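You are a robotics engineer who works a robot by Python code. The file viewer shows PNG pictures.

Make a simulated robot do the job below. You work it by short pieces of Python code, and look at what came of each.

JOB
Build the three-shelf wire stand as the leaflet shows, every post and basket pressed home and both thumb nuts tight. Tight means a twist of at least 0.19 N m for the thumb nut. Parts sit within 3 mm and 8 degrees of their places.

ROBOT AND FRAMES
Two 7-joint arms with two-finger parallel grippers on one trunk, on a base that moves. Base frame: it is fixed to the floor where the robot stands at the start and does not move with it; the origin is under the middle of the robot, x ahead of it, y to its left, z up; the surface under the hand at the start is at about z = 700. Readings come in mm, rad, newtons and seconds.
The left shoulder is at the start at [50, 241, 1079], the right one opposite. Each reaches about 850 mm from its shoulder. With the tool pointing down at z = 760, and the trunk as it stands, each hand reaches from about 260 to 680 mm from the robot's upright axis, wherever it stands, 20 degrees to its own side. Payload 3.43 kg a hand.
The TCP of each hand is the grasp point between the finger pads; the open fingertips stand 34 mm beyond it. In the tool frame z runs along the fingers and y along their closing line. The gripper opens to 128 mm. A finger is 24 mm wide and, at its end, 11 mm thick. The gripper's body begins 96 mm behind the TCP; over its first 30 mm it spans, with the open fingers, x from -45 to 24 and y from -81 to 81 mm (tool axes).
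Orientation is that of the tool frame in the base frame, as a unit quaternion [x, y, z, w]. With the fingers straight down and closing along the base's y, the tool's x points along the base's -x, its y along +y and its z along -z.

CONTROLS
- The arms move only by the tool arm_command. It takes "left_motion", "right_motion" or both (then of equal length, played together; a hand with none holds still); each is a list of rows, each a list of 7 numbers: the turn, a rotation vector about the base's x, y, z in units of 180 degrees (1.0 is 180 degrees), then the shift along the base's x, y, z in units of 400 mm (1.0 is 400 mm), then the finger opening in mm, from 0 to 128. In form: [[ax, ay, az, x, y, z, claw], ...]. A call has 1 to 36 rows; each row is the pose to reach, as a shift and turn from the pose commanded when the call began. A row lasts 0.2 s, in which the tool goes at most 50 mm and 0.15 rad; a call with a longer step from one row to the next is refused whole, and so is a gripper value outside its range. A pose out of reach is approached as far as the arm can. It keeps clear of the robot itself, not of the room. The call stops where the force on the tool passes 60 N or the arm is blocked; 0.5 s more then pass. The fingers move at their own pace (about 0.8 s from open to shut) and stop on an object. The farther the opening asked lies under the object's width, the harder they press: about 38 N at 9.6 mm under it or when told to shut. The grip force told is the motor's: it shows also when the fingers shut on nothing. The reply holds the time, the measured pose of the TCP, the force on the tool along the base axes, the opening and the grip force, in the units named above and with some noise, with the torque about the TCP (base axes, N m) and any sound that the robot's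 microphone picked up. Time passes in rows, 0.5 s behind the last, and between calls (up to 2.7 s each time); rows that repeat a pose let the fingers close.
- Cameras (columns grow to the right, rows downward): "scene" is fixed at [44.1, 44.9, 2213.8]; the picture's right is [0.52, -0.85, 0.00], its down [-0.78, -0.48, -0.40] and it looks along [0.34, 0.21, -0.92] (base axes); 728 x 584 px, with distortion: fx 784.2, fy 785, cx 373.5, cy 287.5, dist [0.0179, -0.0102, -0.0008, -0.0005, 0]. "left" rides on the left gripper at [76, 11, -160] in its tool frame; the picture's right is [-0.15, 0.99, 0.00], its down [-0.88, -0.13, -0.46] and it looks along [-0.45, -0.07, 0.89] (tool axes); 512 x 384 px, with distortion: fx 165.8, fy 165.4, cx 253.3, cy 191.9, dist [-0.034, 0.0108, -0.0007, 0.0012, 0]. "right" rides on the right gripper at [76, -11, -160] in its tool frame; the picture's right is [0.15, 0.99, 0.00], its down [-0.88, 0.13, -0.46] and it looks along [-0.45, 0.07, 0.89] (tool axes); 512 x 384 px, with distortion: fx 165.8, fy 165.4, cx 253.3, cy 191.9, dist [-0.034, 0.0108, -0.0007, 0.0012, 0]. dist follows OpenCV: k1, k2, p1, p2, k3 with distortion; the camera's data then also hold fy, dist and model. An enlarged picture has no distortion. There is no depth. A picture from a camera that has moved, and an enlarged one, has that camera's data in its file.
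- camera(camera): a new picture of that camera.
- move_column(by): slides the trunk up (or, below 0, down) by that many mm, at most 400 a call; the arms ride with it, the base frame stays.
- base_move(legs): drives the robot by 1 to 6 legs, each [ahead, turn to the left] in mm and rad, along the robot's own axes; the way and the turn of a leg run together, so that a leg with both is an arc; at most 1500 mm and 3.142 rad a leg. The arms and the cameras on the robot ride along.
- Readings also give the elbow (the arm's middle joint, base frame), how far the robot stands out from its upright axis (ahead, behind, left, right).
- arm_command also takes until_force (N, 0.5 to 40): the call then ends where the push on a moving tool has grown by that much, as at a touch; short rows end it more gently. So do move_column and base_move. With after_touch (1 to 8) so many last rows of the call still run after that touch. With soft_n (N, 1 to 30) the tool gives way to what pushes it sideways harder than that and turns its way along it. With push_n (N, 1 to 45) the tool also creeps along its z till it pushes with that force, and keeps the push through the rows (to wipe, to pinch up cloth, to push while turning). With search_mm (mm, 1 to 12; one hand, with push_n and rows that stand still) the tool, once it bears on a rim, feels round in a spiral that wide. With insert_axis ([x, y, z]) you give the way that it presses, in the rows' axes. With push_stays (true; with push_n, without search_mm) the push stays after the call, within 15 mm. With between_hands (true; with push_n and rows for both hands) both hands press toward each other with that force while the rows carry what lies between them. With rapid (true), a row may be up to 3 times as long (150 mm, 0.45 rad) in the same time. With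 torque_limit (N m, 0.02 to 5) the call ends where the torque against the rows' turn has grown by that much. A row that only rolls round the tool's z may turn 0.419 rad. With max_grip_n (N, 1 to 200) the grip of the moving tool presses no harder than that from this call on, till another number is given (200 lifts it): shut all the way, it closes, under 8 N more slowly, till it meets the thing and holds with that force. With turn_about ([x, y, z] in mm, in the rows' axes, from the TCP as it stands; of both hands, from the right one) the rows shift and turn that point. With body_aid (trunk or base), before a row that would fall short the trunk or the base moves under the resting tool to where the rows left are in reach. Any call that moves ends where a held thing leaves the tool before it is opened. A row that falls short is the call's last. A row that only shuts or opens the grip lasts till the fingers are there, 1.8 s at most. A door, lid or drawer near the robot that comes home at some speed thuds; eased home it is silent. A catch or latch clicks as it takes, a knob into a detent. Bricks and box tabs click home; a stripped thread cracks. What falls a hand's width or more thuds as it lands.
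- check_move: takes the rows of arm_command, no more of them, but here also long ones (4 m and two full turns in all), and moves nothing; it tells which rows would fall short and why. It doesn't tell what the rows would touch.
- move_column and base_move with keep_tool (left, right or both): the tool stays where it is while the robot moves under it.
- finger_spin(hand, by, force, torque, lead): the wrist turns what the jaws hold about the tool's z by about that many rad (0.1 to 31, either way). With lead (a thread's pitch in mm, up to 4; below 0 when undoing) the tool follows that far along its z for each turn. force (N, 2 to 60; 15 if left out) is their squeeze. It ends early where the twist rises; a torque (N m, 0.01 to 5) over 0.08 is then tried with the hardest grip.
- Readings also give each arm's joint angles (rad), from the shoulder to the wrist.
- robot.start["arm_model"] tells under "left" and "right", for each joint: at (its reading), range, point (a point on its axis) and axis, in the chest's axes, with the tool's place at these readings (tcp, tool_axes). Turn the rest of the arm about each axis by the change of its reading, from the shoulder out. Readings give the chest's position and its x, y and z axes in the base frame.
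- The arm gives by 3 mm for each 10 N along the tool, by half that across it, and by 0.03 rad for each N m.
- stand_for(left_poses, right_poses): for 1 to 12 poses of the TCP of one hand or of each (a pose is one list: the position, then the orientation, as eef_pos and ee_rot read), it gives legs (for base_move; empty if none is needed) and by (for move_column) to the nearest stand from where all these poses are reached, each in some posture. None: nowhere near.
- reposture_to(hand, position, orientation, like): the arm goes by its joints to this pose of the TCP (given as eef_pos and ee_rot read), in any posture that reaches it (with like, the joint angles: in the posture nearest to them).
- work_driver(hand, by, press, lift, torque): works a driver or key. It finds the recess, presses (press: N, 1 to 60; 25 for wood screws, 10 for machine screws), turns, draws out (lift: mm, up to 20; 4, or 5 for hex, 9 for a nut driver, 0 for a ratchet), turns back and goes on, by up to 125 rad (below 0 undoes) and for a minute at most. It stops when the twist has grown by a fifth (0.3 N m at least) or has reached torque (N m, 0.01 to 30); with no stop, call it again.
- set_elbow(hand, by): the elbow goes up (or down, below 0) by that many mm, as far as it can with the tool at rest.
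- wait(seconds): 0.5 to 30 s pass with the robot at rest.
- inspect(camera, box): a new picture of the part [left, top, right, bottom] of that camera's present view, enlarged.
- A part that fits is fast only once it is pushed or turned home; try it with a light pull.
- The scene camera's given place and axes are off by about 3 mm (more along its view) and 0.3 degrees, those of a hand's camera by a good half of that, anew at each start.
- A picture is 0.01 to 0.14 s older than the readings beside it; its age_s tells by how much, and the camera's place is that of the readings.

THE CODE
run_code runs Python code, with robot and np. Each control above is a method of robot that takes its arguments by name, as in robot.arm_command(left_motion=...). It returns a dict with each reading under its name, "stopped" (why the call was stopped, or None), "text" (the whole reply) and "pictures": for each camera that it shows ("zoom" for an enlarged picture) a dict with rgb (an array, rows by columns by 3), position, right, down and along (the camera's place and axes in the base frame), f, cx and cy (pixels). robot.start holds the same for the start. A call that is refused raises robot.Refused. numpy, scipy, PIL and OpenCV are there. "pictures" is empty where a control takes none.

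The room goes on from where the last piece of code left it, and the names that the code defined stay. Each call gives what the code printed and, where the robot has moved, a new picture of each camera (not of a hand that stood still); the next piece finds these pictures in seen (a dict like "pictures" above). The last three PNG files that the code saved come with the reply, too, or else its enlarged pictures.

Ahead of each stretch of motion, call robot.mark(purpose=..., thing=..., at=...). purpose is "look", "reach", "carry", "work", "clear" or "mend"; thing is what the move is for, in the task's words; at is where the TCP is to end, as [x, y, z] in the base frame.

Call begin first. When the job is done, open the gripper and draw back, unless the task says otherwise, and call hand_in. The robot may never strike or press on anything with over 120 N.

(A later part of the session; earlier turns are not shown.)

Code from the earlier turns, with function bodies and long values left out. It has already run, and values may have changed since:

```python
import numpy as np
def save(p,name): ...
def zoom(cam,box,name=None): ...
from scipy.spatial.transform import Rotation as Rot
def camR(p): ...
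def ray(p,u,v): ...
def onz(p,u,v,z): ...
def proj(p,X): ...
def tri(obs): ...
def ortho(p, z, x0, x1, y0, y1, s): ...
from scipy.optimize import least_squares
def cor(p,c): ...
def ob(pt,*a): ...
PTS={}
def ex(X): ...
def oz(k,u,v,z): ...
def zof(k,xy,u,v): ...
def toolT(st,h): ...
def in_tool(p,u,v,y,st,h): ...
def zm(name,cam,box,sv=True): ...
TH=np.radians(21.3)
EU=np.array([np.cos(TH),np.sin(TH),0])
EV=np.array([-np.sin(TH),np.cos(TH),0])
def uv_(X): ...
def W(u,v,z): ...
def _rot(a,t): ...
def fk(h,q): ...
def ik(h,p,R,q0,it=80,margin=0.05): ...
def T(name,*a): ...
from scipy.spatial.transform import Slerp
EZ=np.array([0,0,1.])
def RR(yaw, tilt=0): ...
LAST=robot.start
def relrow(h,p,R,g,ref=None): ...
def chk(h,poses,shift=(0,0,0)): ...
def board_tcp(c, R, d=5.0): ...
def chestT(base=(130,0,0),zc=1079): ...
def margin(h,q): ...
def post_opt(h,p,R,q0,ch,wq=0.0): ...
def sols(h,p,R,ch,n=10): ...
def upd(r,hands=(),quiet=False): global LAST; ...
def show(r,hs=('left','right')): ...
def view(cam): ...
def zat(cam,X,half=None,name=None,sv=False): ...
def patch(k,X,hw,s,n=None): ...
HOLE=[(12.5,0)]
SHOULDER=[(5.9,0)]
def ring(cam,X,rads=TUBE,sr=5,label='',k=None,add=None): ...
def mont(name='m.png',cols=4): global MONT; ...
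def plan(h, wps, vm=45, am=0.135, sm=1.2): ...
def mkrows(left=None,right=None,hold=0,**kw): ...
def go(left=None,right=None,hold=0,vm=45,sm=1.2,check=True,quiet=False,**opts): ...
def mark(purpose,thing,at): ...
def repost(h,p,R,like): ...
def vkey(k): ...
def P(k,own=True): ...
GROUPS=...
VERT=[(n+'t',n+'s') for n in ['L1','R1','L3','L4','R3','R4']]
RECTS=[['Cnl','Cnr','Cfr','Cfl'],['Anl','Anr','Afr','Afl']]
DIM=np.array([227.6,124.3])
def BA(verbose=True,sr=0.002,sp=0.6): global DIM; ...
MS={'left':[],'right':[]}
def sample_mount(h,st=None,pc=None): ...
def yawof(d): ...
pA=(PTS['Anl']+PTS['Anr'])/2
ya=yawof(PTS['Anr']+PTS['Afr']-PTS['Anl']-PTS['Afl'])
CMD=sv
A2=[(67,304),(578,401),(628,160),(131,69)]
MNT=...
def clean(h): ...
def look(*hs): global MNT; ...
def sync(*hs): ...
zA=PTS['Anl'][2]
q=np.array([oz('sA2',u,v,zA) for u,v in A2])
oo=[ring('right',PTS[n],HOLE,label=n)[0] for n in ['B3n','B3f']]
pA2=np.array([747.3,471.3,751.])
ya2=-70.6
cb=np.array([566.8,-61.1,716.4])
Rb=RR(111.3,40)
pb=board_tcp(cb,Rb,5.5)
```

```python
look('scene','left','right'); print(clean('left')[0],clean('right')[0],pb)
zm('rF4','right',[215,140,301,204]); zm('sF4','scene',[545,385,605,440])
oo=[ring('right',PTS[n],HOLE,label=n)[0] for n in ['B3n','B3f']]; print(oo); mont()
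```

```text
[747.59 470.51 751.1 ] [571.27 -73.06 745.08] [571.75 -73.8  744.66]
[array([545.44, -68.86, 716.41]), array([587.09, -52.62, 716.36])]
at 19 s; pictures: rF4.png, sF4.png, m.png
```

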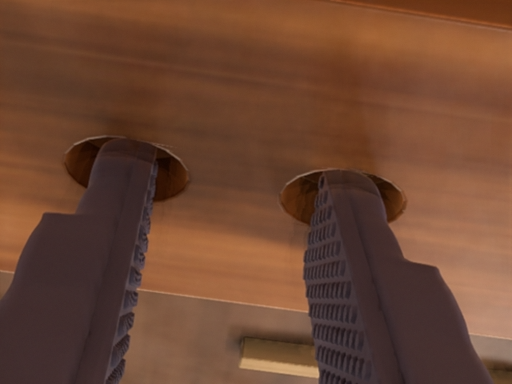

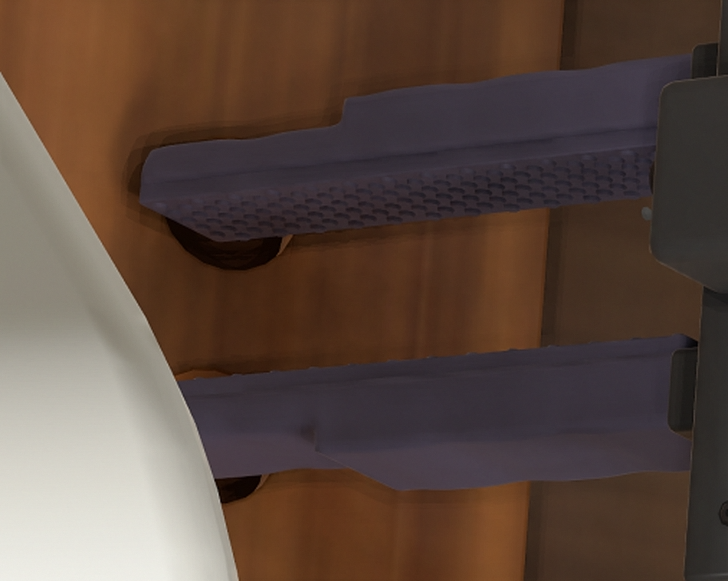

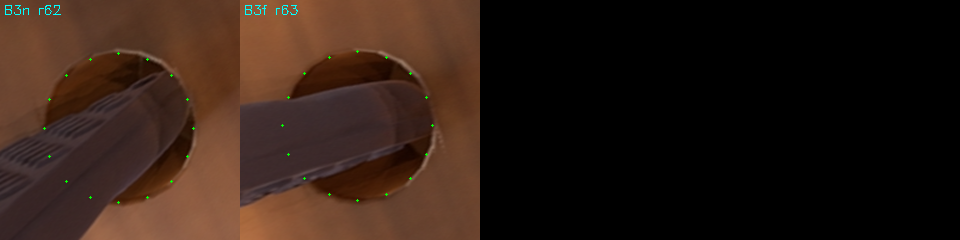

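```python
def grip(left=None,right=None,n=1,**opts):
    rows={h+'_motion':[[0,0,0,0,0,0,float(g)]]*n for h,g in (('left',left),('right',right)) if g is not None}
    r=robot.arm_command(**rows,**opts)
    for h,g in (('left',left),('right',right)):
        if g is not None: CMD[h][2]=g
    upd(r,quiet=True); show(r,[h for h,g in (('left',left),('right',right)) if g is not None]); return r
r=grip(left=0,right=15)
mark('carry','first board',pb+EZ*25)
r=go(right=[(pb+EZ*25,Rb,15,10)])
look('right'); zm('rF5','right',[215,140,301,204]);
```

```text
t 19.8 stopped: None base [156.5, -0.1, -0.003] chest [157.6, -1.1, 1086.6]
  left [747.6 470.1 750.4] err [ 0.3 -1.2 -0.6] [-0.  3. -0.] F [-1.8, -1.5, 1.4] T [0.44, -0.11, 0.09] w 3.6 37.1 q [ 1.48  0.68 -1.87  0.59  1.84 -1.32 -1.34]
  right [572.5 -72.2 745.7] err [0.75 1.6  1.04] [ 2. -0.  0.] F [1.2, 0.0, 1.1] T [0.0, 0.02, 0.0] w 18.6 13.6 q [ 0.96  0.7  -1.22  1.61  1.76 -1.24 -1.23]
  >> left joints allow a turn about the tool's z of: [1.571, -4.363]
  >> right joints allow a turn about the tool's z of: [4.712, -1.745]
t 21.0 stopped: None base [156.5, -0.1, -0.003] chest [157.8, -1.0, 1086.6]
  right [573.3 -71.7 770.8] err [1.55 2.1  1.14] [ 3.  0. -1.] F [-0.7, 0.0, -2.0] T [-0.02, -0.01, -0.04] w 18.6 14.0 q [ 0.99  0.71 -1.2   1.65  1.78 -1.27 -1.18]
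  >> right joints allow a turn about the tool's z of: [4.712, -1.745]
at 21 s; pictures: scene, right, left, rF5.png
```

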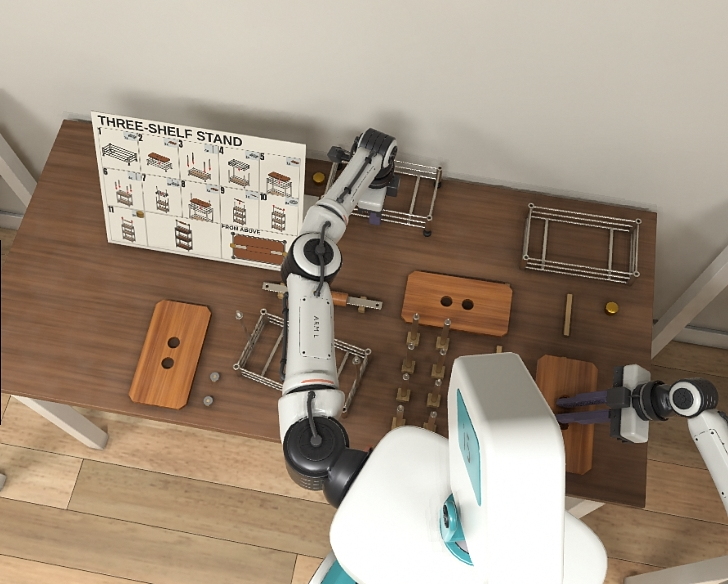

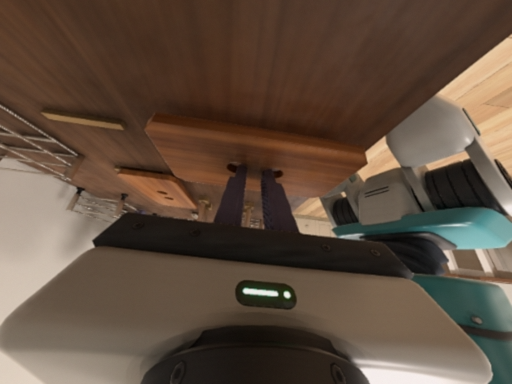

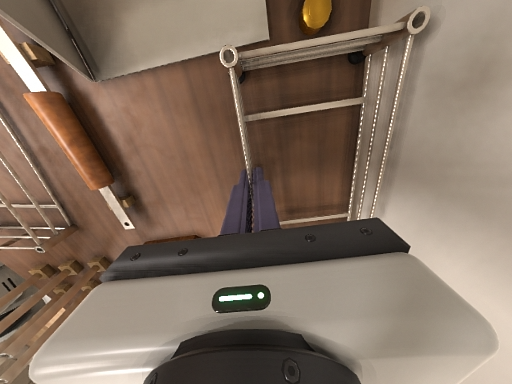

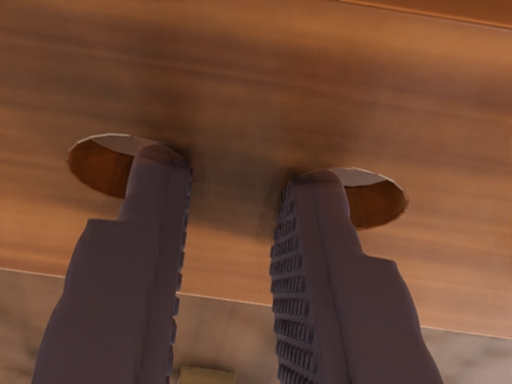

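```python
_plan=plan
def plan(h,wps,**kw):
    pos,q,g,T=_plan(h,wps,**kw)
    # step the opening (no small changes)
    vals=[CMD[h][2]]+[w[2] for w in wps]; out=g.copy(); j=0
    for i in range(len(g)):
        while j+1<len(vals) and (vals[j+1]==vals[j] or abs(g[i]-vals[j])>1e-6 and (g[i]-vals[j])*(vals[j+1]-vals[j])>0): j+=1
        out[i]=vals[j]
    return pos,q,out,T
look('left'); sync('left','right'); CMD['left'][2]=0; CMD['right'][2]=15
gS=W(453,-272,751); YS=-68.7
pw=board_tcp(W(540,-440,850),Rb,5.5)
L=[(pA2+EZ*45-EU*8,RR(ya2),0,25),(W(790,60,880),RR(YS),0),(W(650,-110,918),RR(YS),0),(W(500,-225,905),RR(YS),0),(gS+EZ*75,RR(YS),0,35),(gS+EZ*14,RR(YS),0,25)]
Rr=[(pb+EZ*90-EV*40,Rb,15,25),(pw,Rb,15,30)]
mark('carry','footed basket',gS)
r=go(left=L[:2],right=Rr)
```

```text
t 23.4 stopped: None base [156.5, -0.1, -0.003] chest [158.2, -0.9, 1086.1]
  left [714.3 341.2 880. ] err [ 0.06 -1.67  0.  ] [-2.  1. -2.] F [0.1, 0.6, -3.6] T [-0.11, 0.2, 0.0] w 3.6 37.9 q [ 1.84  0.78 -1.93  1.25  1.81 -1.47 -0.78]
  right [ 668.9 -227.2  877.4] err [ 1.   -0.71 -0.86] [2. 2. 1.] F [-0.6, -0.3, -2.3] T [0.03, -0.02, 0.0] w 18.6 13.6 q [ 1.25  0.75 -1.06  1.15  1.95 -1.73 -1.52]
  >> left joints allow a turn about the tool's z of: [2.094, -3.84]
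  >> right joints allow a turn about the tool's z of: [4.712, -1.396]
at 23 s; pictures: scene, right, left
```

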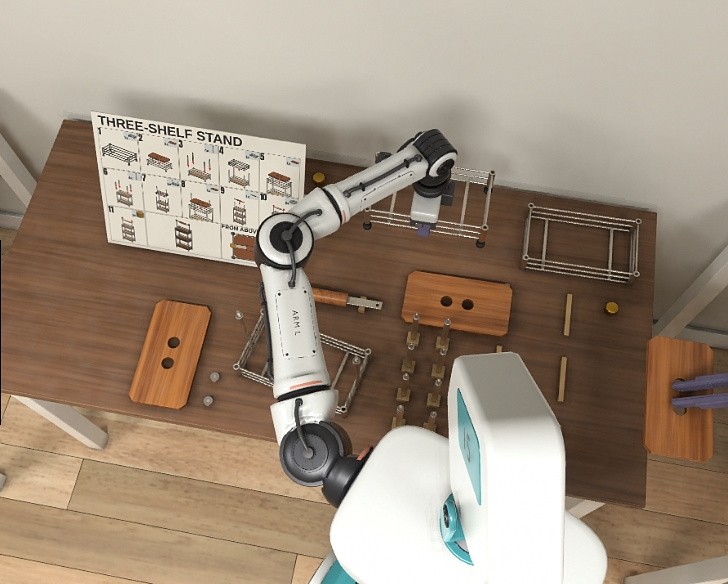

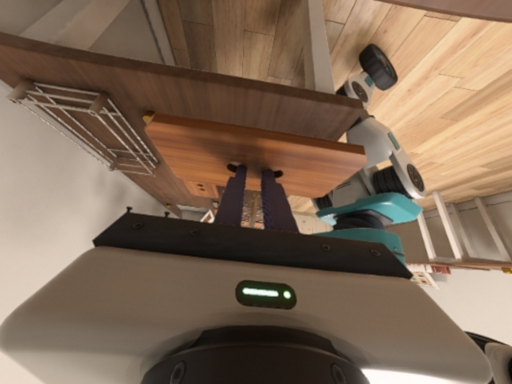

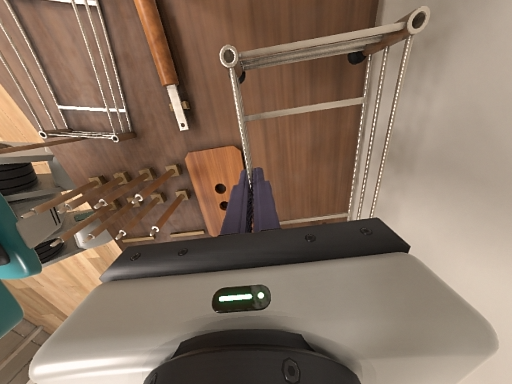

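```python
r=go(left=L[2:])
r=go(left=[(gS-EZ*2,RR(YS),0,6)],until_force=4)
```

```text
t 27.1 stopped: None base [156.5, -0.1, -0.003] chest [158.0, -1.1, 1087.0]
  left [523.2 -88.9 764.2] err [ 2.34 -0.03 -0.8 ] [-2. -3. -2.] F [0.0, 0.5, -3.6] T [-0.1, 0.18, -0.02] w 3.6 38.1 q [ 1.7  -0.11 -1.98  1.55  1.72 -1.15  0.41]
  >> left joints allow a turn about the tool's z of: [3.316, -2.618]
t 28.7 stopped: stopped in row 5 (left hand): the force on the tool changed by as much as was asked; the commanded pose now lies on the row's line, as far along as the tool got base [156.5, -0.1, -0.003] chest [158.0, -1.1, 1086.9]
  left [521.9 -88.  751.6] err [0. 0. 0.] [0. 0. 0.] F [0.1, 0.3, -1.6] T [0.05, 0.16, -0.01] w 3.6 37.2 q [ 1.68 -0.12 -2.    1.54  1.7  -1.14  0.41]
  >> left joints allow a turn about the tool's z of: [3.316, -2.618]
  >> stopped in row 5 (left hand): the force on the tool changed by as much as was asked; the commanded pose now lies on the row's line, as far along as the tool got
at 29 s; pictures: scene, left
```

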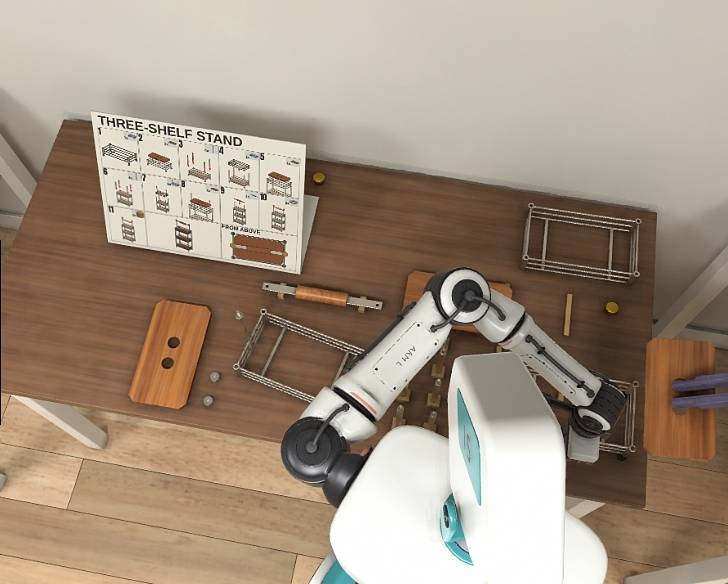

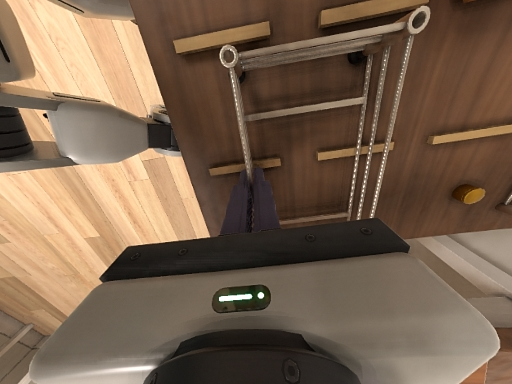

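```python
def _plan(h,wps,vm=45,am=0.135,sm=1.2):
    P_=[CMD[h][0]]+[np.array(w[0],float) for w in wps]; R_=[CMD[h][1]]+[w[1] for w in wps]; G=[CMD[h][2]]+[w[2] for w in wps]
    T=[0]
    for i in range(1,len(P_)):
        ang=Rot.from_matrix(R_[i]@R_[i-1].T).magnitude(); w=wps[i-1]
        v=w[3] if len(w)>3 else vm
        T.append(T[-1]+max(np.linalg.norm(P_[i]-P_[i-1])/v,ang/(am*min(1,v/vm*2)),w[4] if len(w)>4 else 0.05))
    T=np.array(T); dt=0.05; pad=2.0*sm
    t=np.arange(-pad,T[-1]+pad+dt,dt); tc=np.clip(t,0,T[-1])
    pos=np.array([np.interp(tc,T,np.array(P_)[:,k]) for k in range(3)]).T
    q=Slerp(T,Rot.from_matrix(np.array(R_)))(tc).as_quat()
    for i in range(1,len(q)):
        if q[i]@q[i-1]<0: q[i]*=-1
    g=np.array(G)[np.clip(np.searchsorted(T,tc,side='right'),1,len(G)-1)]
    n=max(1,int(round(sm/dt)))|1; ker=np.hanning(2*n+1); ker/=ker.sum()
    f=lambda a: np.array([np.convolve(np.r_[[a[0,k]]*n,a[:,k],[a[-1,k]]*n],ker,'valid') for k in range(a.shape[1])]).T
    pos=f(pos); q=f(q); q/=np.linalg.norm(q,axis=1)[:,None]
    m=(t>=-sm*0.6)&(t<=T[-1]+sm*0.6); pos,q,g=pos[m],q[m],g[m]
    pos[-1]=P_[-1]; q[-1]=Rot.from_matrix(R_[-1]).as_quat(); g[-1]=G[-1]
    return pos,q,g,(len(pos)-1)*dt
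plan=_plan
def mkrows(left=None,right=None,hold=0,**kw):
    pl={h:plan(h,w,**kw) for h,w in (('left',left),('right',right)) if w}
    Tm=max(p[3] for p in pl.values()); N=int(np.ceil(Tm)); out={}
    for h,(pos,q,g,Tt) in pl.items():
        idx=np.minimum(np.round(np.arange(1,N+1)/N*Tm/0.05).astype(int),len(pos)-1)
        rows=[relrow(h,pos[i],Rot.from_quat(q[i]).as_matrix(),float(np.clip(g[i],0,128))) for i in idx]
        out[h+'_motion']=rows+[rows[-1]]*hold
    return out
look('left','right'); sync('left','right')
mark('clear','footed basket',gS+EZ*150)
r=grip(left=32)
R4=PTS['R4s'].copy(); RL=RR(YS)
Rb2=RR(21.3,40); pbh=board_tcp(W(515,-272,797),Rb2,5.5)
L=[(gS+EZ*70,RL,32),(gS+EZ*150+EV*30+EU*20,RL,32),(np.r_[R4[:2],900]-EV*40,RL,32),(np.r_[R4[:2],885],RL,32,25)]
Rr=[(CMD['right'][0],CMD['right'][1],15,45,5),(board_tcp(W(535,-380,850),RR(66,40),5.5),RR(66,40),15,35),(board_tcp(W(515,-272,830),Rb2,5.5),Rb2,15,35),(pbh,Rb2,15,20)]
mark('carry','first board',pbh)
r=go(left=L,right=Rr)
```

```text
t 29.7 stopped: None base [156.5, -0.1, -0.003] chest [157.9, -1.0, 1087.0]
  left [522.1 -88.  751.6] err [-0.89  0.02 -0.48] [-0. -1.  0.] F [0.4, 0.7, 0.1] T [0.02, -0.01, 0.02] w 31.6 0.1 q [ 1.68 -0.12 -2.    1.54  1.7  -1.14  0.41]
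  >> left joints allow a turn about the tool's z of: [3.316, -2.618]
t 34.2 stopped: None base [156.5, -0.1, -0.003] chest [157.7, -0.1, 1086.1]
  left [580.1 209.3 886.2] err [1.17 0.09 1.2 ] [-1. -4. -2.] F [-0.2, -0.6, 0.4] T [-0.03, -0.04, 0.03] w 31.6 0.0 q [ 1.96  0.84 -1.92  1.95  1.78 -1.42 -0.14]
  right [564.5 -72.3 825.4] err [-1.42 -1.    0.14] [3. 5. 4.] F [0.2, 0.2, -1.4] T [0.02, 0.02, 0.0] w 18.6 13.9 q [ 1.    0.69 -1.35  2.4   0.51 -1.52  1.19]
  >> left joints allow a turn about the tool's z of: [2.793, -3.142]
  >> right joints allow a turn about the tool's z of: [2.793, -5.411]
at 34 s; pictures: scene, right, left
```

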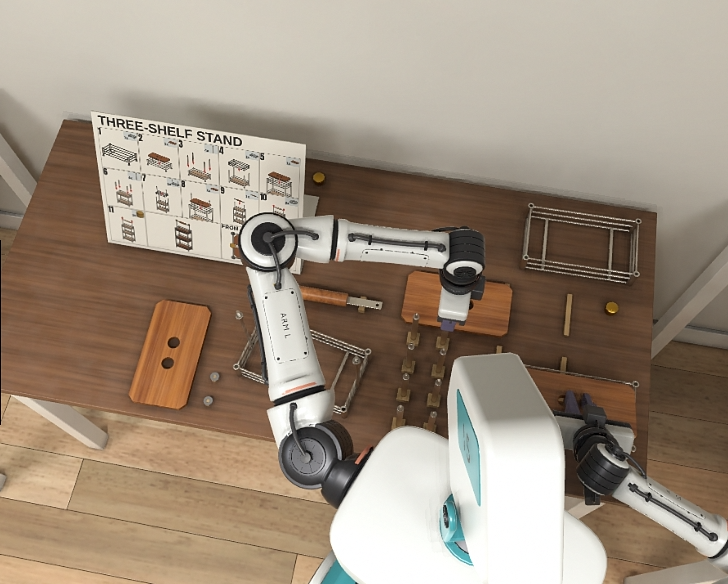

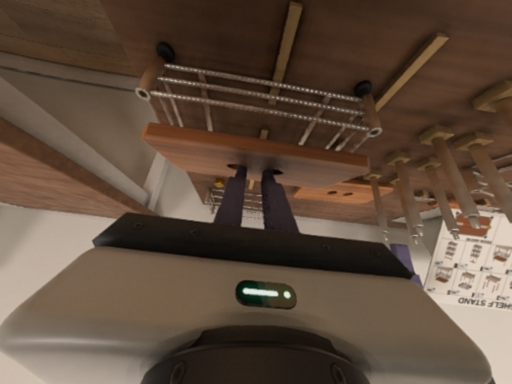

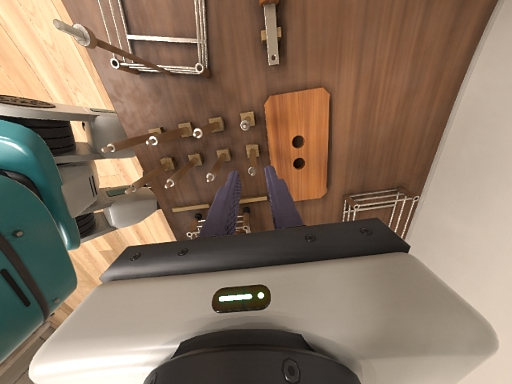

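```python
look('scene','left','right')
zA=PTS['Anl'][2]
def corners(c,yaw,z):
    eu=np.array([np.cos(np.radians(yaw)),np.sin(np.radians(yaw)),0]); ev=np.array([-eu[1],eu[0],0]); c=np.r_[c[:2],z]
    return {'nl':c-eu*DIM[1]/2+ev*DIM[0]/2,'nr':c-eu*DIM[1]/2-ev*DIM[0]/2,'fr':c+eu*DIM[1]/2-ev*DIM[0]/2,'fl':c+eu*DIM[1]/2+ev*DIM[0]/2}
S1=corners(W(515.5,-272,0),21.3,zA)
for n,cs in (('nl',['right','left']),('nr',['right','left']),('fr',['scene']),('fl',['left'])):
    for c in cs:
        o=ring(c,S1[n],label=n,sr=6); print(n,c,o and uv_(o[0]))
for n in ['B2hl','B2hr']:
    o=ring('left',PTS[n],HOLE,add=n); print(n,o and o[0]-PTS[n])
for n in ['Cnr','Cfr']:
    o=ring('left',PTS[n],add=n); print(n,o and o[0]-PTS[n])
mont(cols=5)
zm('rb1','right',[120,60,260,200]); zm('rb2','right',[260,80,400,200]);
```

```text
nl right [ 453.19 -158.95]
nl left [ 454.95 -158.57]
nr right [ 452.8  -386.05]
nr left [ 451.16 -384.74]
fr scene [ 577.69 -387.41]
fl left [ 578.77 -158.57]
B2hl [-0.4  0.8  0. ]
B2hr [-0.4  1.   0. ]
Cnr [1.12 0.5  0.  ]
Cfr [0.75 0.5  0.  ]
at 34 s; pictures: m.png, rb1.png, rb2.png
```

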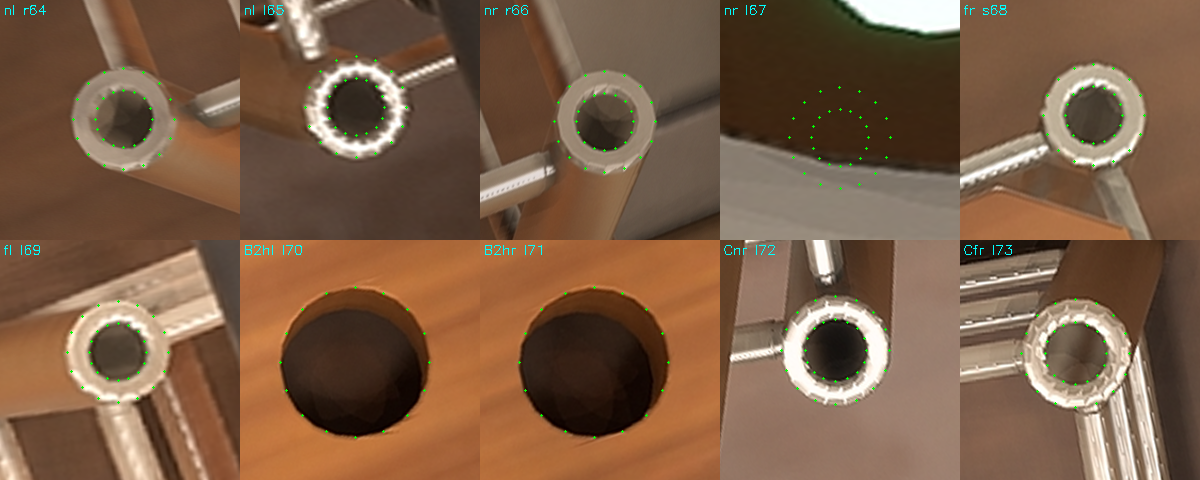

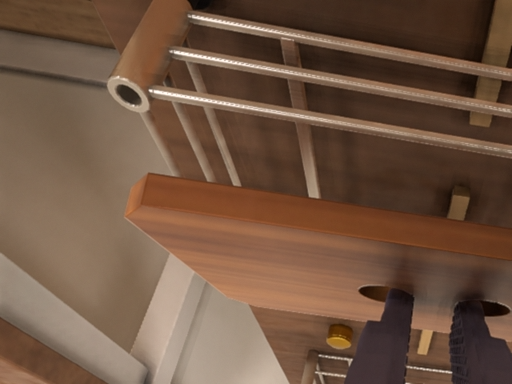

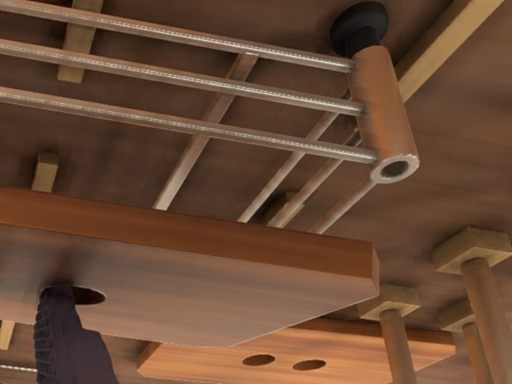

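```python
zm('sb1','scene',[555,360,655,445]); zm('rb3','right',[135,115,215,175]); zm('rb4','right',[300,135,380,195])
```

```text
at 34 s; pictures: sb1.png, rb3.png, rb4.png
```

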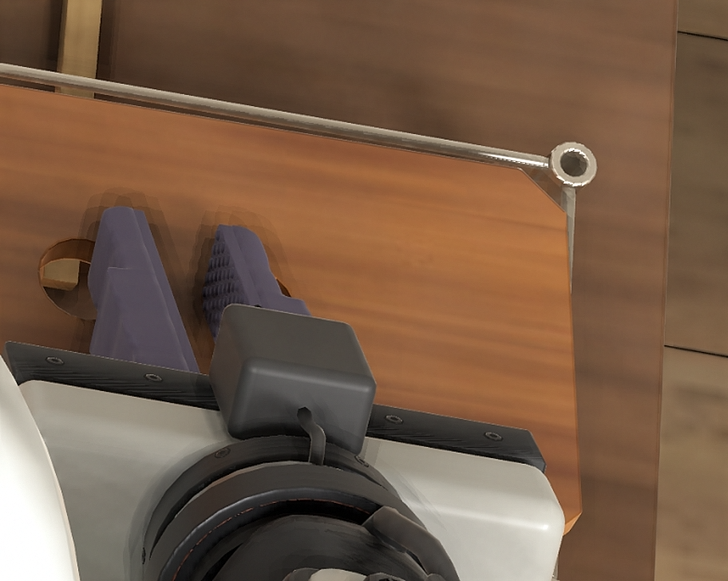

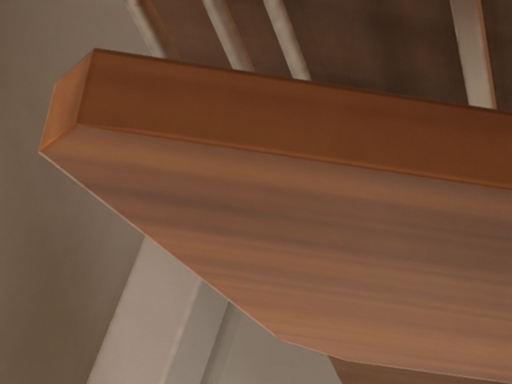

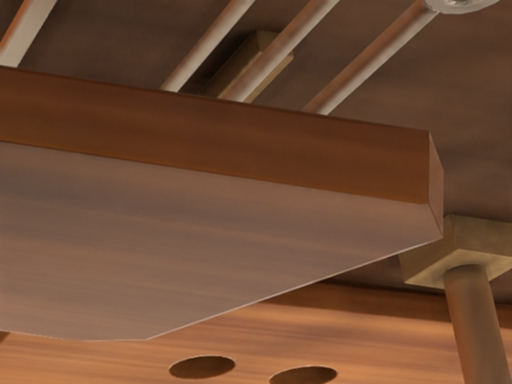

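```python
def fitbody(obs,x0,model,pri=None):
    # obs: (picture key, model key, u, v); x = pos(3), rotvec(3), extra
    def res(x):
        M=model(x[6:]); R=Rot.from_rotvec(x[3:6]).as_matrix()
        r=[proj(P(k),x[:3]+R@np.array(M[n],float))[0]-(u,v) for k,n,u,v in obs]
        return np.r_[np.ravel(r),pri(x) if pri else []]
    s=least_squares(res,x0,x_scale=np.r_[1,1,1,.01,.01,.01,np.ones(len(x0)-6)]); print('res',s.fun.round(1)); return s.x
def bmodel(e):
    a,b,c,t=e  # half width (u), half length (v), chamfer, thickness
    M={}
    for nu,su in (('n',-1),('f',1)):
        for nv,sv in (('r',-1),('l',1)):
            M[nu+nv+'L']=[su*a,sv*(b-c),0]; M[nu+nv+'S']=[su*(a-c),sv*b,0]; M[nu+nv+'Lb']=[su*a,sv*(b-c),-t]; M[nu+nv+'Sb']=[su*(a-c),sv*b,-t]
    return M
obs=[('rb3','nrL',77,123),('rb3','nrS',39,151),('rb3','nrLb',95,48),('rb3','nrSb',56,83),('rb3','frS',277,338),('rb4','nlL',429,204),('rb4','nlS',443,237),('rb4','nlLb',429,131),('rb4','flS',145,340),('sb1','frL',519,168),('sb1','frS',566,214),('sb1','nrS',581,511)]
x=fitbody(obs,np.r_[W(515,-272,797),0,0,TH,58.5,109.5,12,10],bmodel,lambda x:(x[6:]-[58.5,109.5,12,10])/[.5,.5,.5,1])
print(uv_(x[:3]),x[2],Rot.from_rotvec(x[3:6]).as_euler('ZYX',degrees=True),x[6:]); print(clean('right')[0],pbh)
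```

```text
res [-0.2 -0.2 -1.1  0.5 -0.   0.  -0.8 -1.  -1.4  0.6 -0.7 -0.5 -1.1  0.4  0.   1.   2.4 -1.2 -0.1 -0.5 -1.7 -1.9 -3.8  0.3 -0.7  1.4  0.   1. ]
[ 511.98 -271.25] 794.7279332628722 [21.81 14.08  0.32] [ 58.14 110.19  12.02  10.96]
[564.54 -72.62 825.41] [565.92 -71.3  825.26]
at 34 s; pictures: none, as the robot has not moved
```

```python
def move_held(h,c0,c1,dR,ref=None):
    p,R=ref or clean(h); return np.array(c1)+dR@(p-np.array(c0)),dR@R
sync('right')
c0=x[:3].copy(); dR=Rot.from_rotvec(EZ*np.radians(-0.55)).as_matrix()@Rot.from_rotvec(EV*np.radians(-9)).as_matrix()
p1,R1=move_held('right',c0,W(515.8,-272.6,778),dR)
mark('carry','first board',p1-EZ*43)
print(chk('right',[(p1,R1),(p1-EZ*48,R1)]))
r=go(right=[(p1+EZ*8,R1,15,12),(p1,R1,15,8)])
look('right'); zm('rb1','right',[120,90,260,200]); zm('rb2','right',[260,100,400,210]);
```

```text
every row is in reach
t 35.4 stopped: None base [156.5, -0.1, -0.003] chest [157.7, -0.1, 1086.1]
  right [563.8 -73.  807.1] err [-0.39  1.03  0.73] [-2. -4. -5.] F [-0.4, -0.2, -1.0] T [-0.03, 0.01, -0.03] w 18.6 13.7 q [ 0.87  0.73 -1.45  2.43  0.16 -1.43  1.25]
  >> right joints allow a turn about the tool's z of: [2.793, -5.411]
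at 35 s; pictures: scene, right, rb1.png, rb2.png
```

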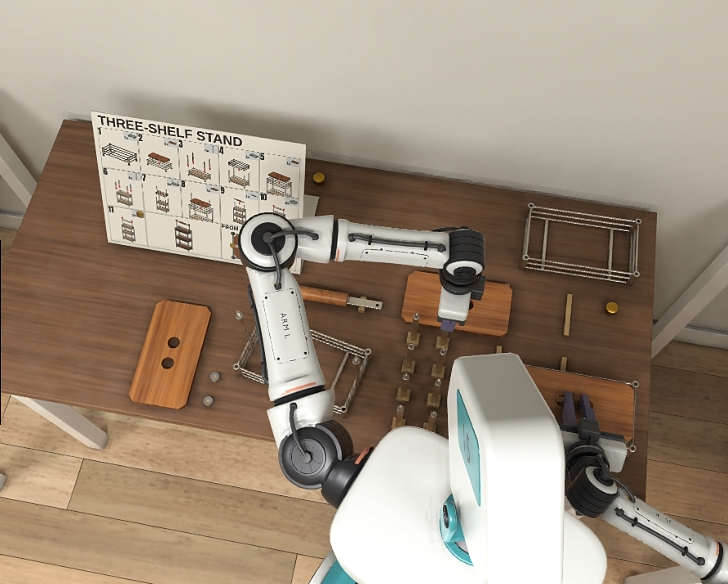

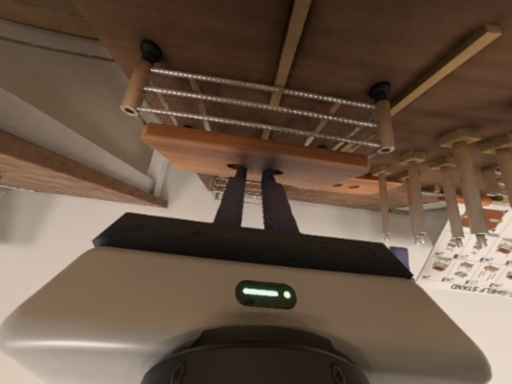

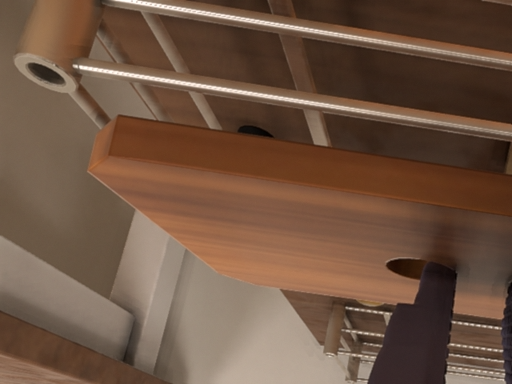

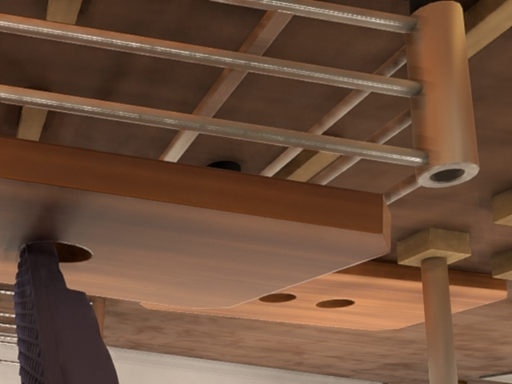

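```python
p,R=clean('right'); print(p-p1,Rot.from_matrix(R@R1.T).as_rotvec()*1000)
print('board centre now',uv_(p+R@R1.T@(W(515.8,-272.6,778)-p1)))
for n in ('nl','nr'):
    o=ring('right',S1[n],label=n); print(n,uv_(o[0]))
MONT=[]
sync('right')
r=go(right=[(p1-EZ*6,R1,15,4),(p1-EZ*48,R1,15,5)],until_force=4)
look('right','scene'); zm('sb1','scene',[555,360,655,470]);
```

```text
[ 1.15  0.39 -0.24] [-2.83 -2.69 -6.07]
board centre now [ 517.06 -272.86]
nl [ 453.44 -161.06]
nr [ 452.59 -386.24]
t 38.4 stopped: stopped in row 12 (right hand): the force on the tool changed by as much as was asked; the commanded pose now lies on the row's line, as far along as the tool got base [156.5, -0.1, -0.003] chest [156.3, -0.1, 1087.4]
  right [564.3 -72.8 762.1] err [0. 0. 0.] [0. 0. 0.] F [0.2, 0.0, -0.4] T [0.05, -0.05, -0.01] w 18.6 13.9 q [ 0.79  0.75 -1.51  2.34  0.02 -1.31  1.28]
  >> right joints allow a turn about the tool's z of: [2.793, -5.236]
  >> stopped in row 12 (right hand): the force on the tool changed by as much as was asked; the commanded pose now lies on the row's line, as far along as the tool got
at 38 s; pictures: scene, right, sb1.png
```

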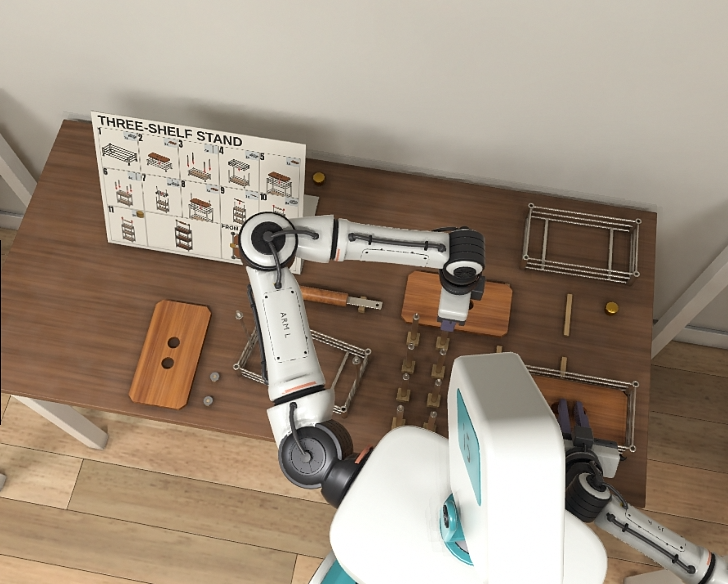

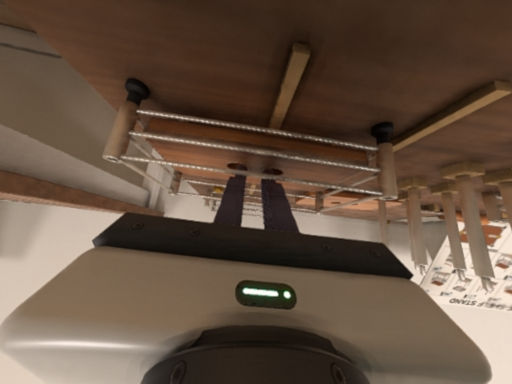

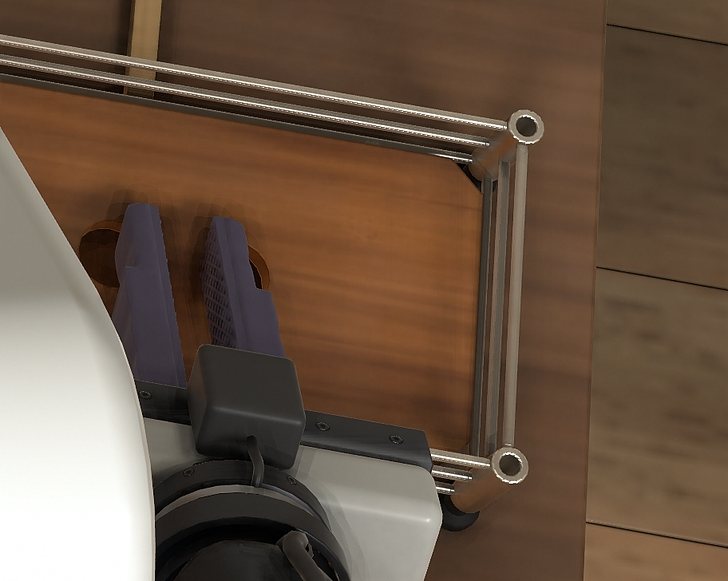

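```python
look('left')
for n in ['L2','R2']:
    if n+'s' not in PTS: PTS[n+'s']=(PTS[n[0]+'1s']+PTS[n[0]+'3s'])/2
TIP=[(1.9,0)]
for n in ['R4','R3','R2','R1','L4','L3','L2','L1']:
    o=ring('left',PTS[n+'s'],SHOULDER,label=n,sr=4); print(n,o and o[0]-PTS[n+'s'])
mont(cols=4)
print(clean('left')[0]); zm('lp','left',[200,120,300,195]);
```

```text
R4 [0.   1.38 0.  ]
R3 [-0.12  1.12  0.  ]
R2 [0.25 1.38 0.  ]
R1 [0.  1.5 0. ]
L4 [0.   0.75 0.  ]
L3 [0. 1. 0.]
L2 [-0.38  0.88  0.  ]
L1 [-0.12  1.    0.  ]
[579.02 208.64 884.57]
at 38 s; pictures: m.png, lp.png
```

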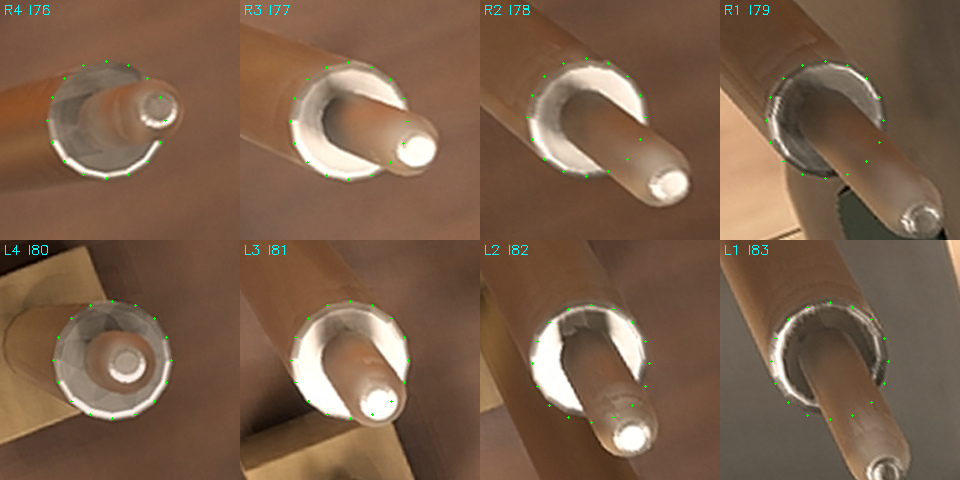

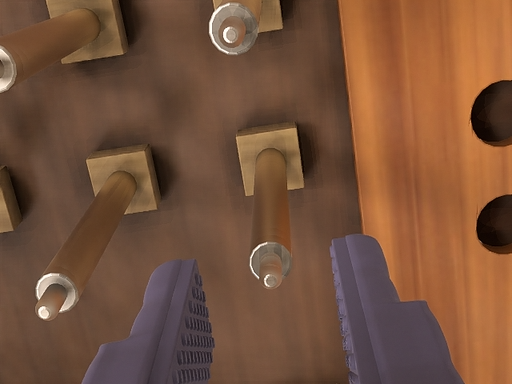

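```python
for n in ['R4','R3','R2','R1','L4','L3','L2','L1']:
    o=ring('left',PTS[n+'s'],SHOULDER,add=n+'s',sr=4)
    if n in ('L2','R2'): 
        o=ring('scene',PTS[n+'s'],SHOULDER,add=n+'s',sr=3,k='sP') if n=='L2' else None
GROUPS[3]+=['L2s','R2s']; VERT.append(('R2t','R2s')); MONT=[]
s=BA(verbose=3,sr=0.0012,sp=0.4)
for n in ['R4','R3','R2','R1','L4','L3','L2','L1']: print(n,PTS[n+'s'])
print(PTS['Anl'],PTS['Cfr'])
p,R=clean('left')
for uv in ((197,260),(331,240)):
    o,d=ray(P('lp',False),*uv); o=R.T@(o-p); d=R.T@d
    print([o+d*(z-o[2])/d[2] for z in (34,37)])
print(MNT['left'][0],MNT['right'][0],len(MS['left']),len(MS['right']))
```

```text
scene [-4.3   0.87  1.26] [-0.1  -1.01  3.66]
left [-2.45 -0.54 -1.96] [ 0.82 -2.17 -0.8 ]
right [1.51 1.74 0.86] [ 0.78 -0.47  0.53]
   right[ 642.  -220.1  840.6] [0.02 0.63 0.11] [-0.33  0.    0.04]
   left[ 562.   284.2 1043.9] [0.11 0.4  0.03] [-0.11  0.26 -0.5 ]
   left[ 561.7  284.2 1043.8] [ 0.72 -0.31  0.19] [-0.03  0.24  0.14]
DIM [227.13 124.49] rms 0.4688173034845092 []
R4 [579.07 209.36 826.06]
R3 [523.12 187.77 826.15]
R2 [467.1  165.85 826.14]
R1 [410.7  144.05 826.16]
L4 [557.28 265.49 826.12]
L3 [501.25 243.65 826.16]
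L2 [444.7  221.7  826.22]
L1 [388.71 199.85 826.2 ]
[689.86 535.39 767.24] [473.08 321.85 746.66]
[array([ 13.17, -15.78,  34.  ]), array([ 12.15, -16.22,  37.  ])]
[array([13.39, 16.91, 34.  ]), array([12.37, 16.98, 37.  ])]
[  76.48   11.36 -159.32] [  76.34  -11.27 -160.04] 9 10
at 38 s; pictures: 249_zoom.png, 250_zoom.png, 251_zoom.png
```

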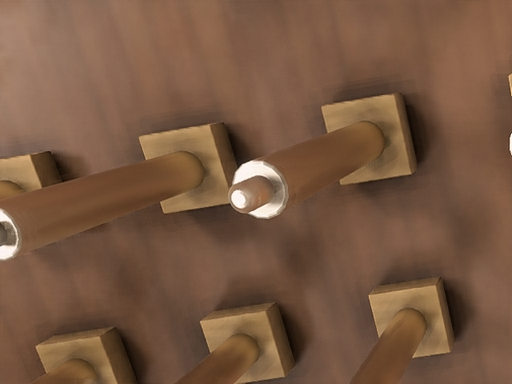

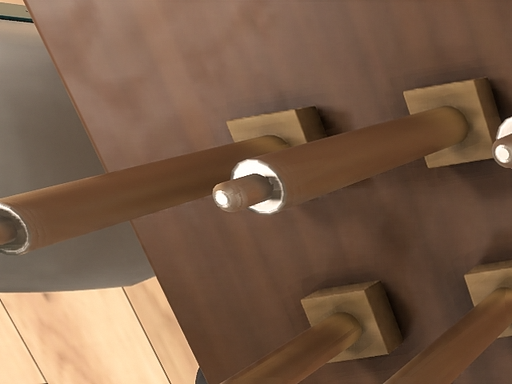

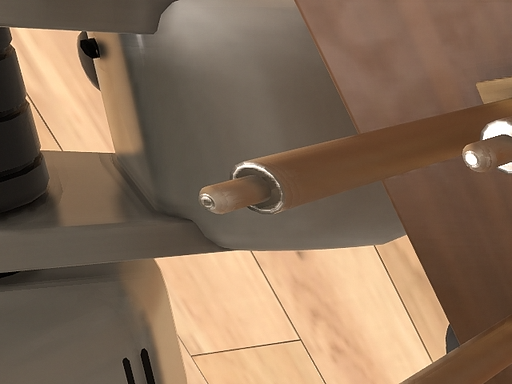

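```python
look('left','right'); sync('left','right')
pr,Rr_=CMD['right'][0].copy(),CMD['right'][1].copy()
mark('clear','first board',W(560,-400,905))
r=grip(right=33)
ZG=781.
gp=np.r_[PTS['R4s'][:2],ZG]
mark('reach','post',gp)
r=go(left=[(gp+EZ*95,RL,32,10),(gp+EZ*30,RL,32,25),(gp,RL,32,15)],right=[(pr+EZ*40,Rr_,33,25),(W(520,-330,880),RR(21.3,20),33),(W(560,-410,905),RR(21.3),33)])
look('left'); print(clean('left')[0]-gp)
```

```text
t 39.2 stopped: None base [156.5, -0.1, -0.003] chest [156.4, -0.1, 1087.4]
  right [564.4 -72.8 762.1] err [ 0.68 -0.03 -0.61] [-0.  1.  2.] F [-0.5, -0.5, 0.4] T [0.05, -0.01, 0.02] w 33.7 0.1 q [ 0.79  0.75 -1.51  2.34  0.02 -1.31  1.28]
  >> right joints allow a turn about the tool's z of: [2.793, -5.236]
t 41.6 stopped: None base [156.5, -0.1, -0.003] chest [157.1, 0.6, 1091.8]
  left [579.3 210.7 780.9] err [ 0.23  1.34 -0.1 ] [ 1. -3. -2.] F [0.2, 0.6, 0.2] T [-0.01, 0.01, 0.05] w 31.6 0.0 q [ 1.75  0.81 -2.04  1.93  1.57 -1.21 -0.1 ]
  right [ 671.6 -179.6  905.2] err [ 0.92 -1.03  0.2 ] [7. 5. 0.] F [0.3, -0.2, 0.4] T [-0.03, -0.03, 0.02] w 33.7 0.1 q [ 1.45  0.58 -1.23  1.51  1.46 -1.84  0.53]
  >> left joints allow a turn about the tool's z of: [2.793, -2.967]
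  >> right joints allow a turn about the tool's z of: [2.443, -3.491]
[0.87 1.09 0.51]
at 42 s; pictures: scene, right, left
```

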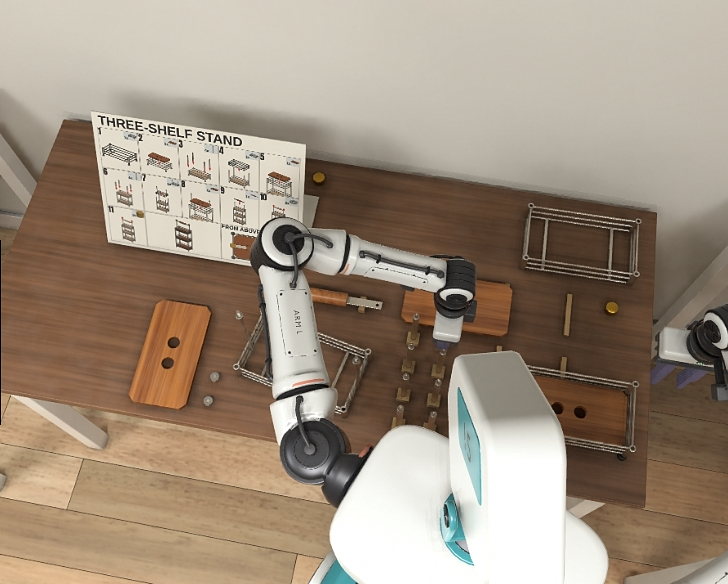

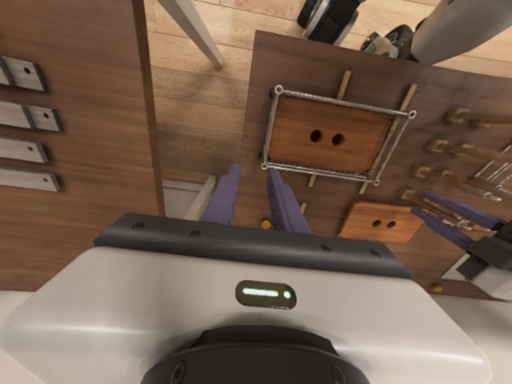

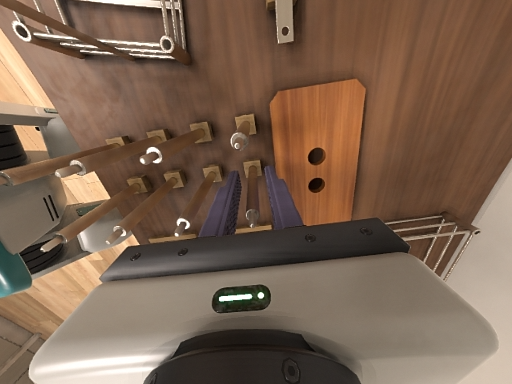

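```python
look('scene','right')
S1=corners(W(515.4,-272.7,0),21.2,PTS['Anl'][2])
for n in S1: PTS['S1'+n]=S1[n].copy()
for n,cs in (('nl',['right']),('nr',['right','scene']),('fr',['right','scene']),('fl',['right'])):
    for c in cs:
        o=ring(c,S1[n],add='S1'+n,sr=5); print(n,c,o and uv_(o[0]))
o=ring('left',PTS['R4s'],SHOULDER,add='R4s',sr=4); print(o[0]-PTS['R4s'])
for n in ['L4s','L3s','R3s']: o=ring('left',PTS[n],SHOULDER,add=n,sr=4); print(o[0]-PTS[n])
mont(cols=5)
GROUPS.append(['S1'+n for n in S1]+['Anl']); RECTS.append(['S1'+n for n in S1])
s=BA(verbose=2,sr=0.0012,sp=0.4)
for n in S1: print(n,PTS['S1'+n],uv_(PTS['S1'+n]))
print(PTS['R4s'],clean('left')[0])
```

```text
nl right [ 452.26 -158.73]
nr right [ 451.85 -386.26]
nr scene [ 452.94 -387.22]
fr right [ 576.68 -386.61]
fr scene [ 577.41 -387.16]
fl right [ 577.14 -158.97]
[1.25 0.62 0.  ]
[1.   0.88 0.  ]
[0.25 0.62 0.  ]
[0.62 0.25 0.  ]
scene [-4.34  0.83  0.83] [ 0.39 -0.95  5.94]
left [-3.03 -0.98 -2.68] [ 0.12 -1.33 -0.46]
right [1.62 1.63 0.75] [ 0.69 -0.11  0.93]
   right[ 604.1 -219.1 1065.4] [0.34 0.02 0.26] [-0.03  0.09  0.12]
   left[562.6 285.6 940.8] [ 0.31  0.37 -0.18] [-0.61  0.15  0.51]
DIM [226.68 124.25] rms 0.4678784518782892 []
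nl [480.26  15.71 768.21] [ 453.16 -159.82]
nr [ 562.26 -195.62  768.25] [ 452.8 -386.5]
fr [ 678.1  -150.67  768.2 ] [ 577.05 -386.7 ]
fl [596.1   60.66 768.22] [ 577.42 -160.02]
[579.09 209.09 826.69] [579.95 210.45 781.51]
at 42 s; pictures: m.png
```

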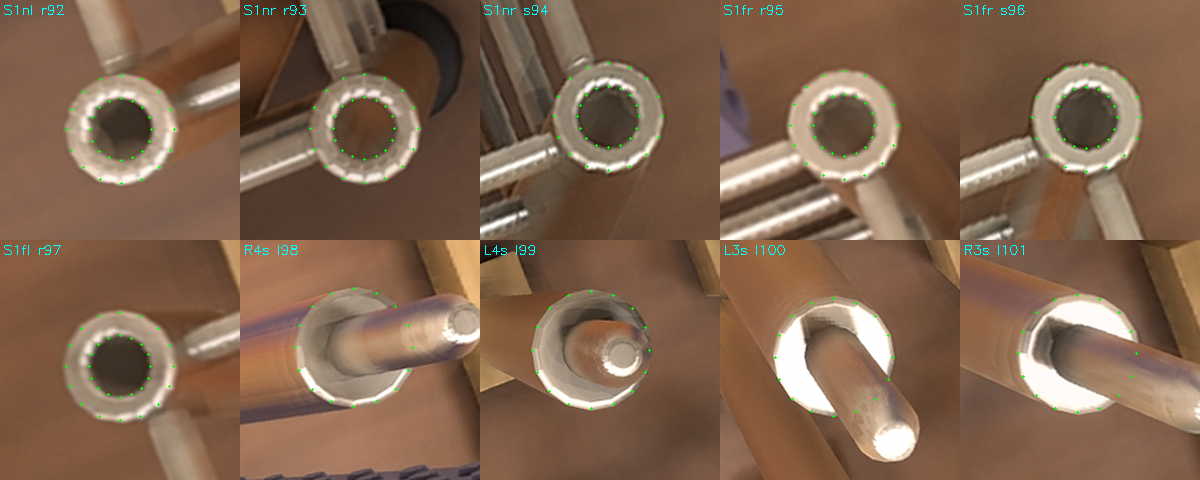

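```python
sync('left')
r=grip(left=0)
p0=CMD['left'][0].copy(); sock=PTS['S1fl']; hv=np.r_[sock[:2],sock[2]+83.5+7]
mark('carry','post',hv-EZ*20)
r=go(left=[(p0+EZ*25,RL,0,14),(p0+EZ*92-EV*25,RL,0),(hv+EZ*18,RL,0),(hv,RL,0,12)])
look('left','right'); print(clean('left')[0]-hv)
zat('left',sock,name='a',sv=True); zat('right',sock+EZ*15,name='b',sv=True);
```

```text
t 42.4 stopped: None base [156.5, -0.1, -0.003] chest [157.0, 0.6, 1091.8]
  left [579.2 210.7 781.1] err [-0.75  0.25 -0.41] [-1. -1. -1.] F [0.3, -0.9, 0.5] T [0.05, -0.02, 0.02] w 11.0 37.9 q [ 1.75  0.81 -2.04  1.93  1.57 -1.21 -0.1 ]
  >> left joints allow a turn about the tool's z of: [2.793, -2.967]
t 44.8 stopped: None base [156.5, -0.1, -0.003] chest [156.9, -0.1, 1085.7]
  left [594.7  59.2 859.6] err [-1.4  -1.46  0.88] [-1. -4. -2.] F [0.2, 0.6, -0.4] T [-0.02, 0.02, 0.0] w 11.0 37.7 q [ 1.85  0.37 -1.88  1.73  1.8  -1.33  0.09]
  >> left joints allow a turn about the tool's z of: [2.967, -3.316]
[-2.59  1.36  1.2 ]
at 45 s; pictures: scene, left, a.png, b.png
```

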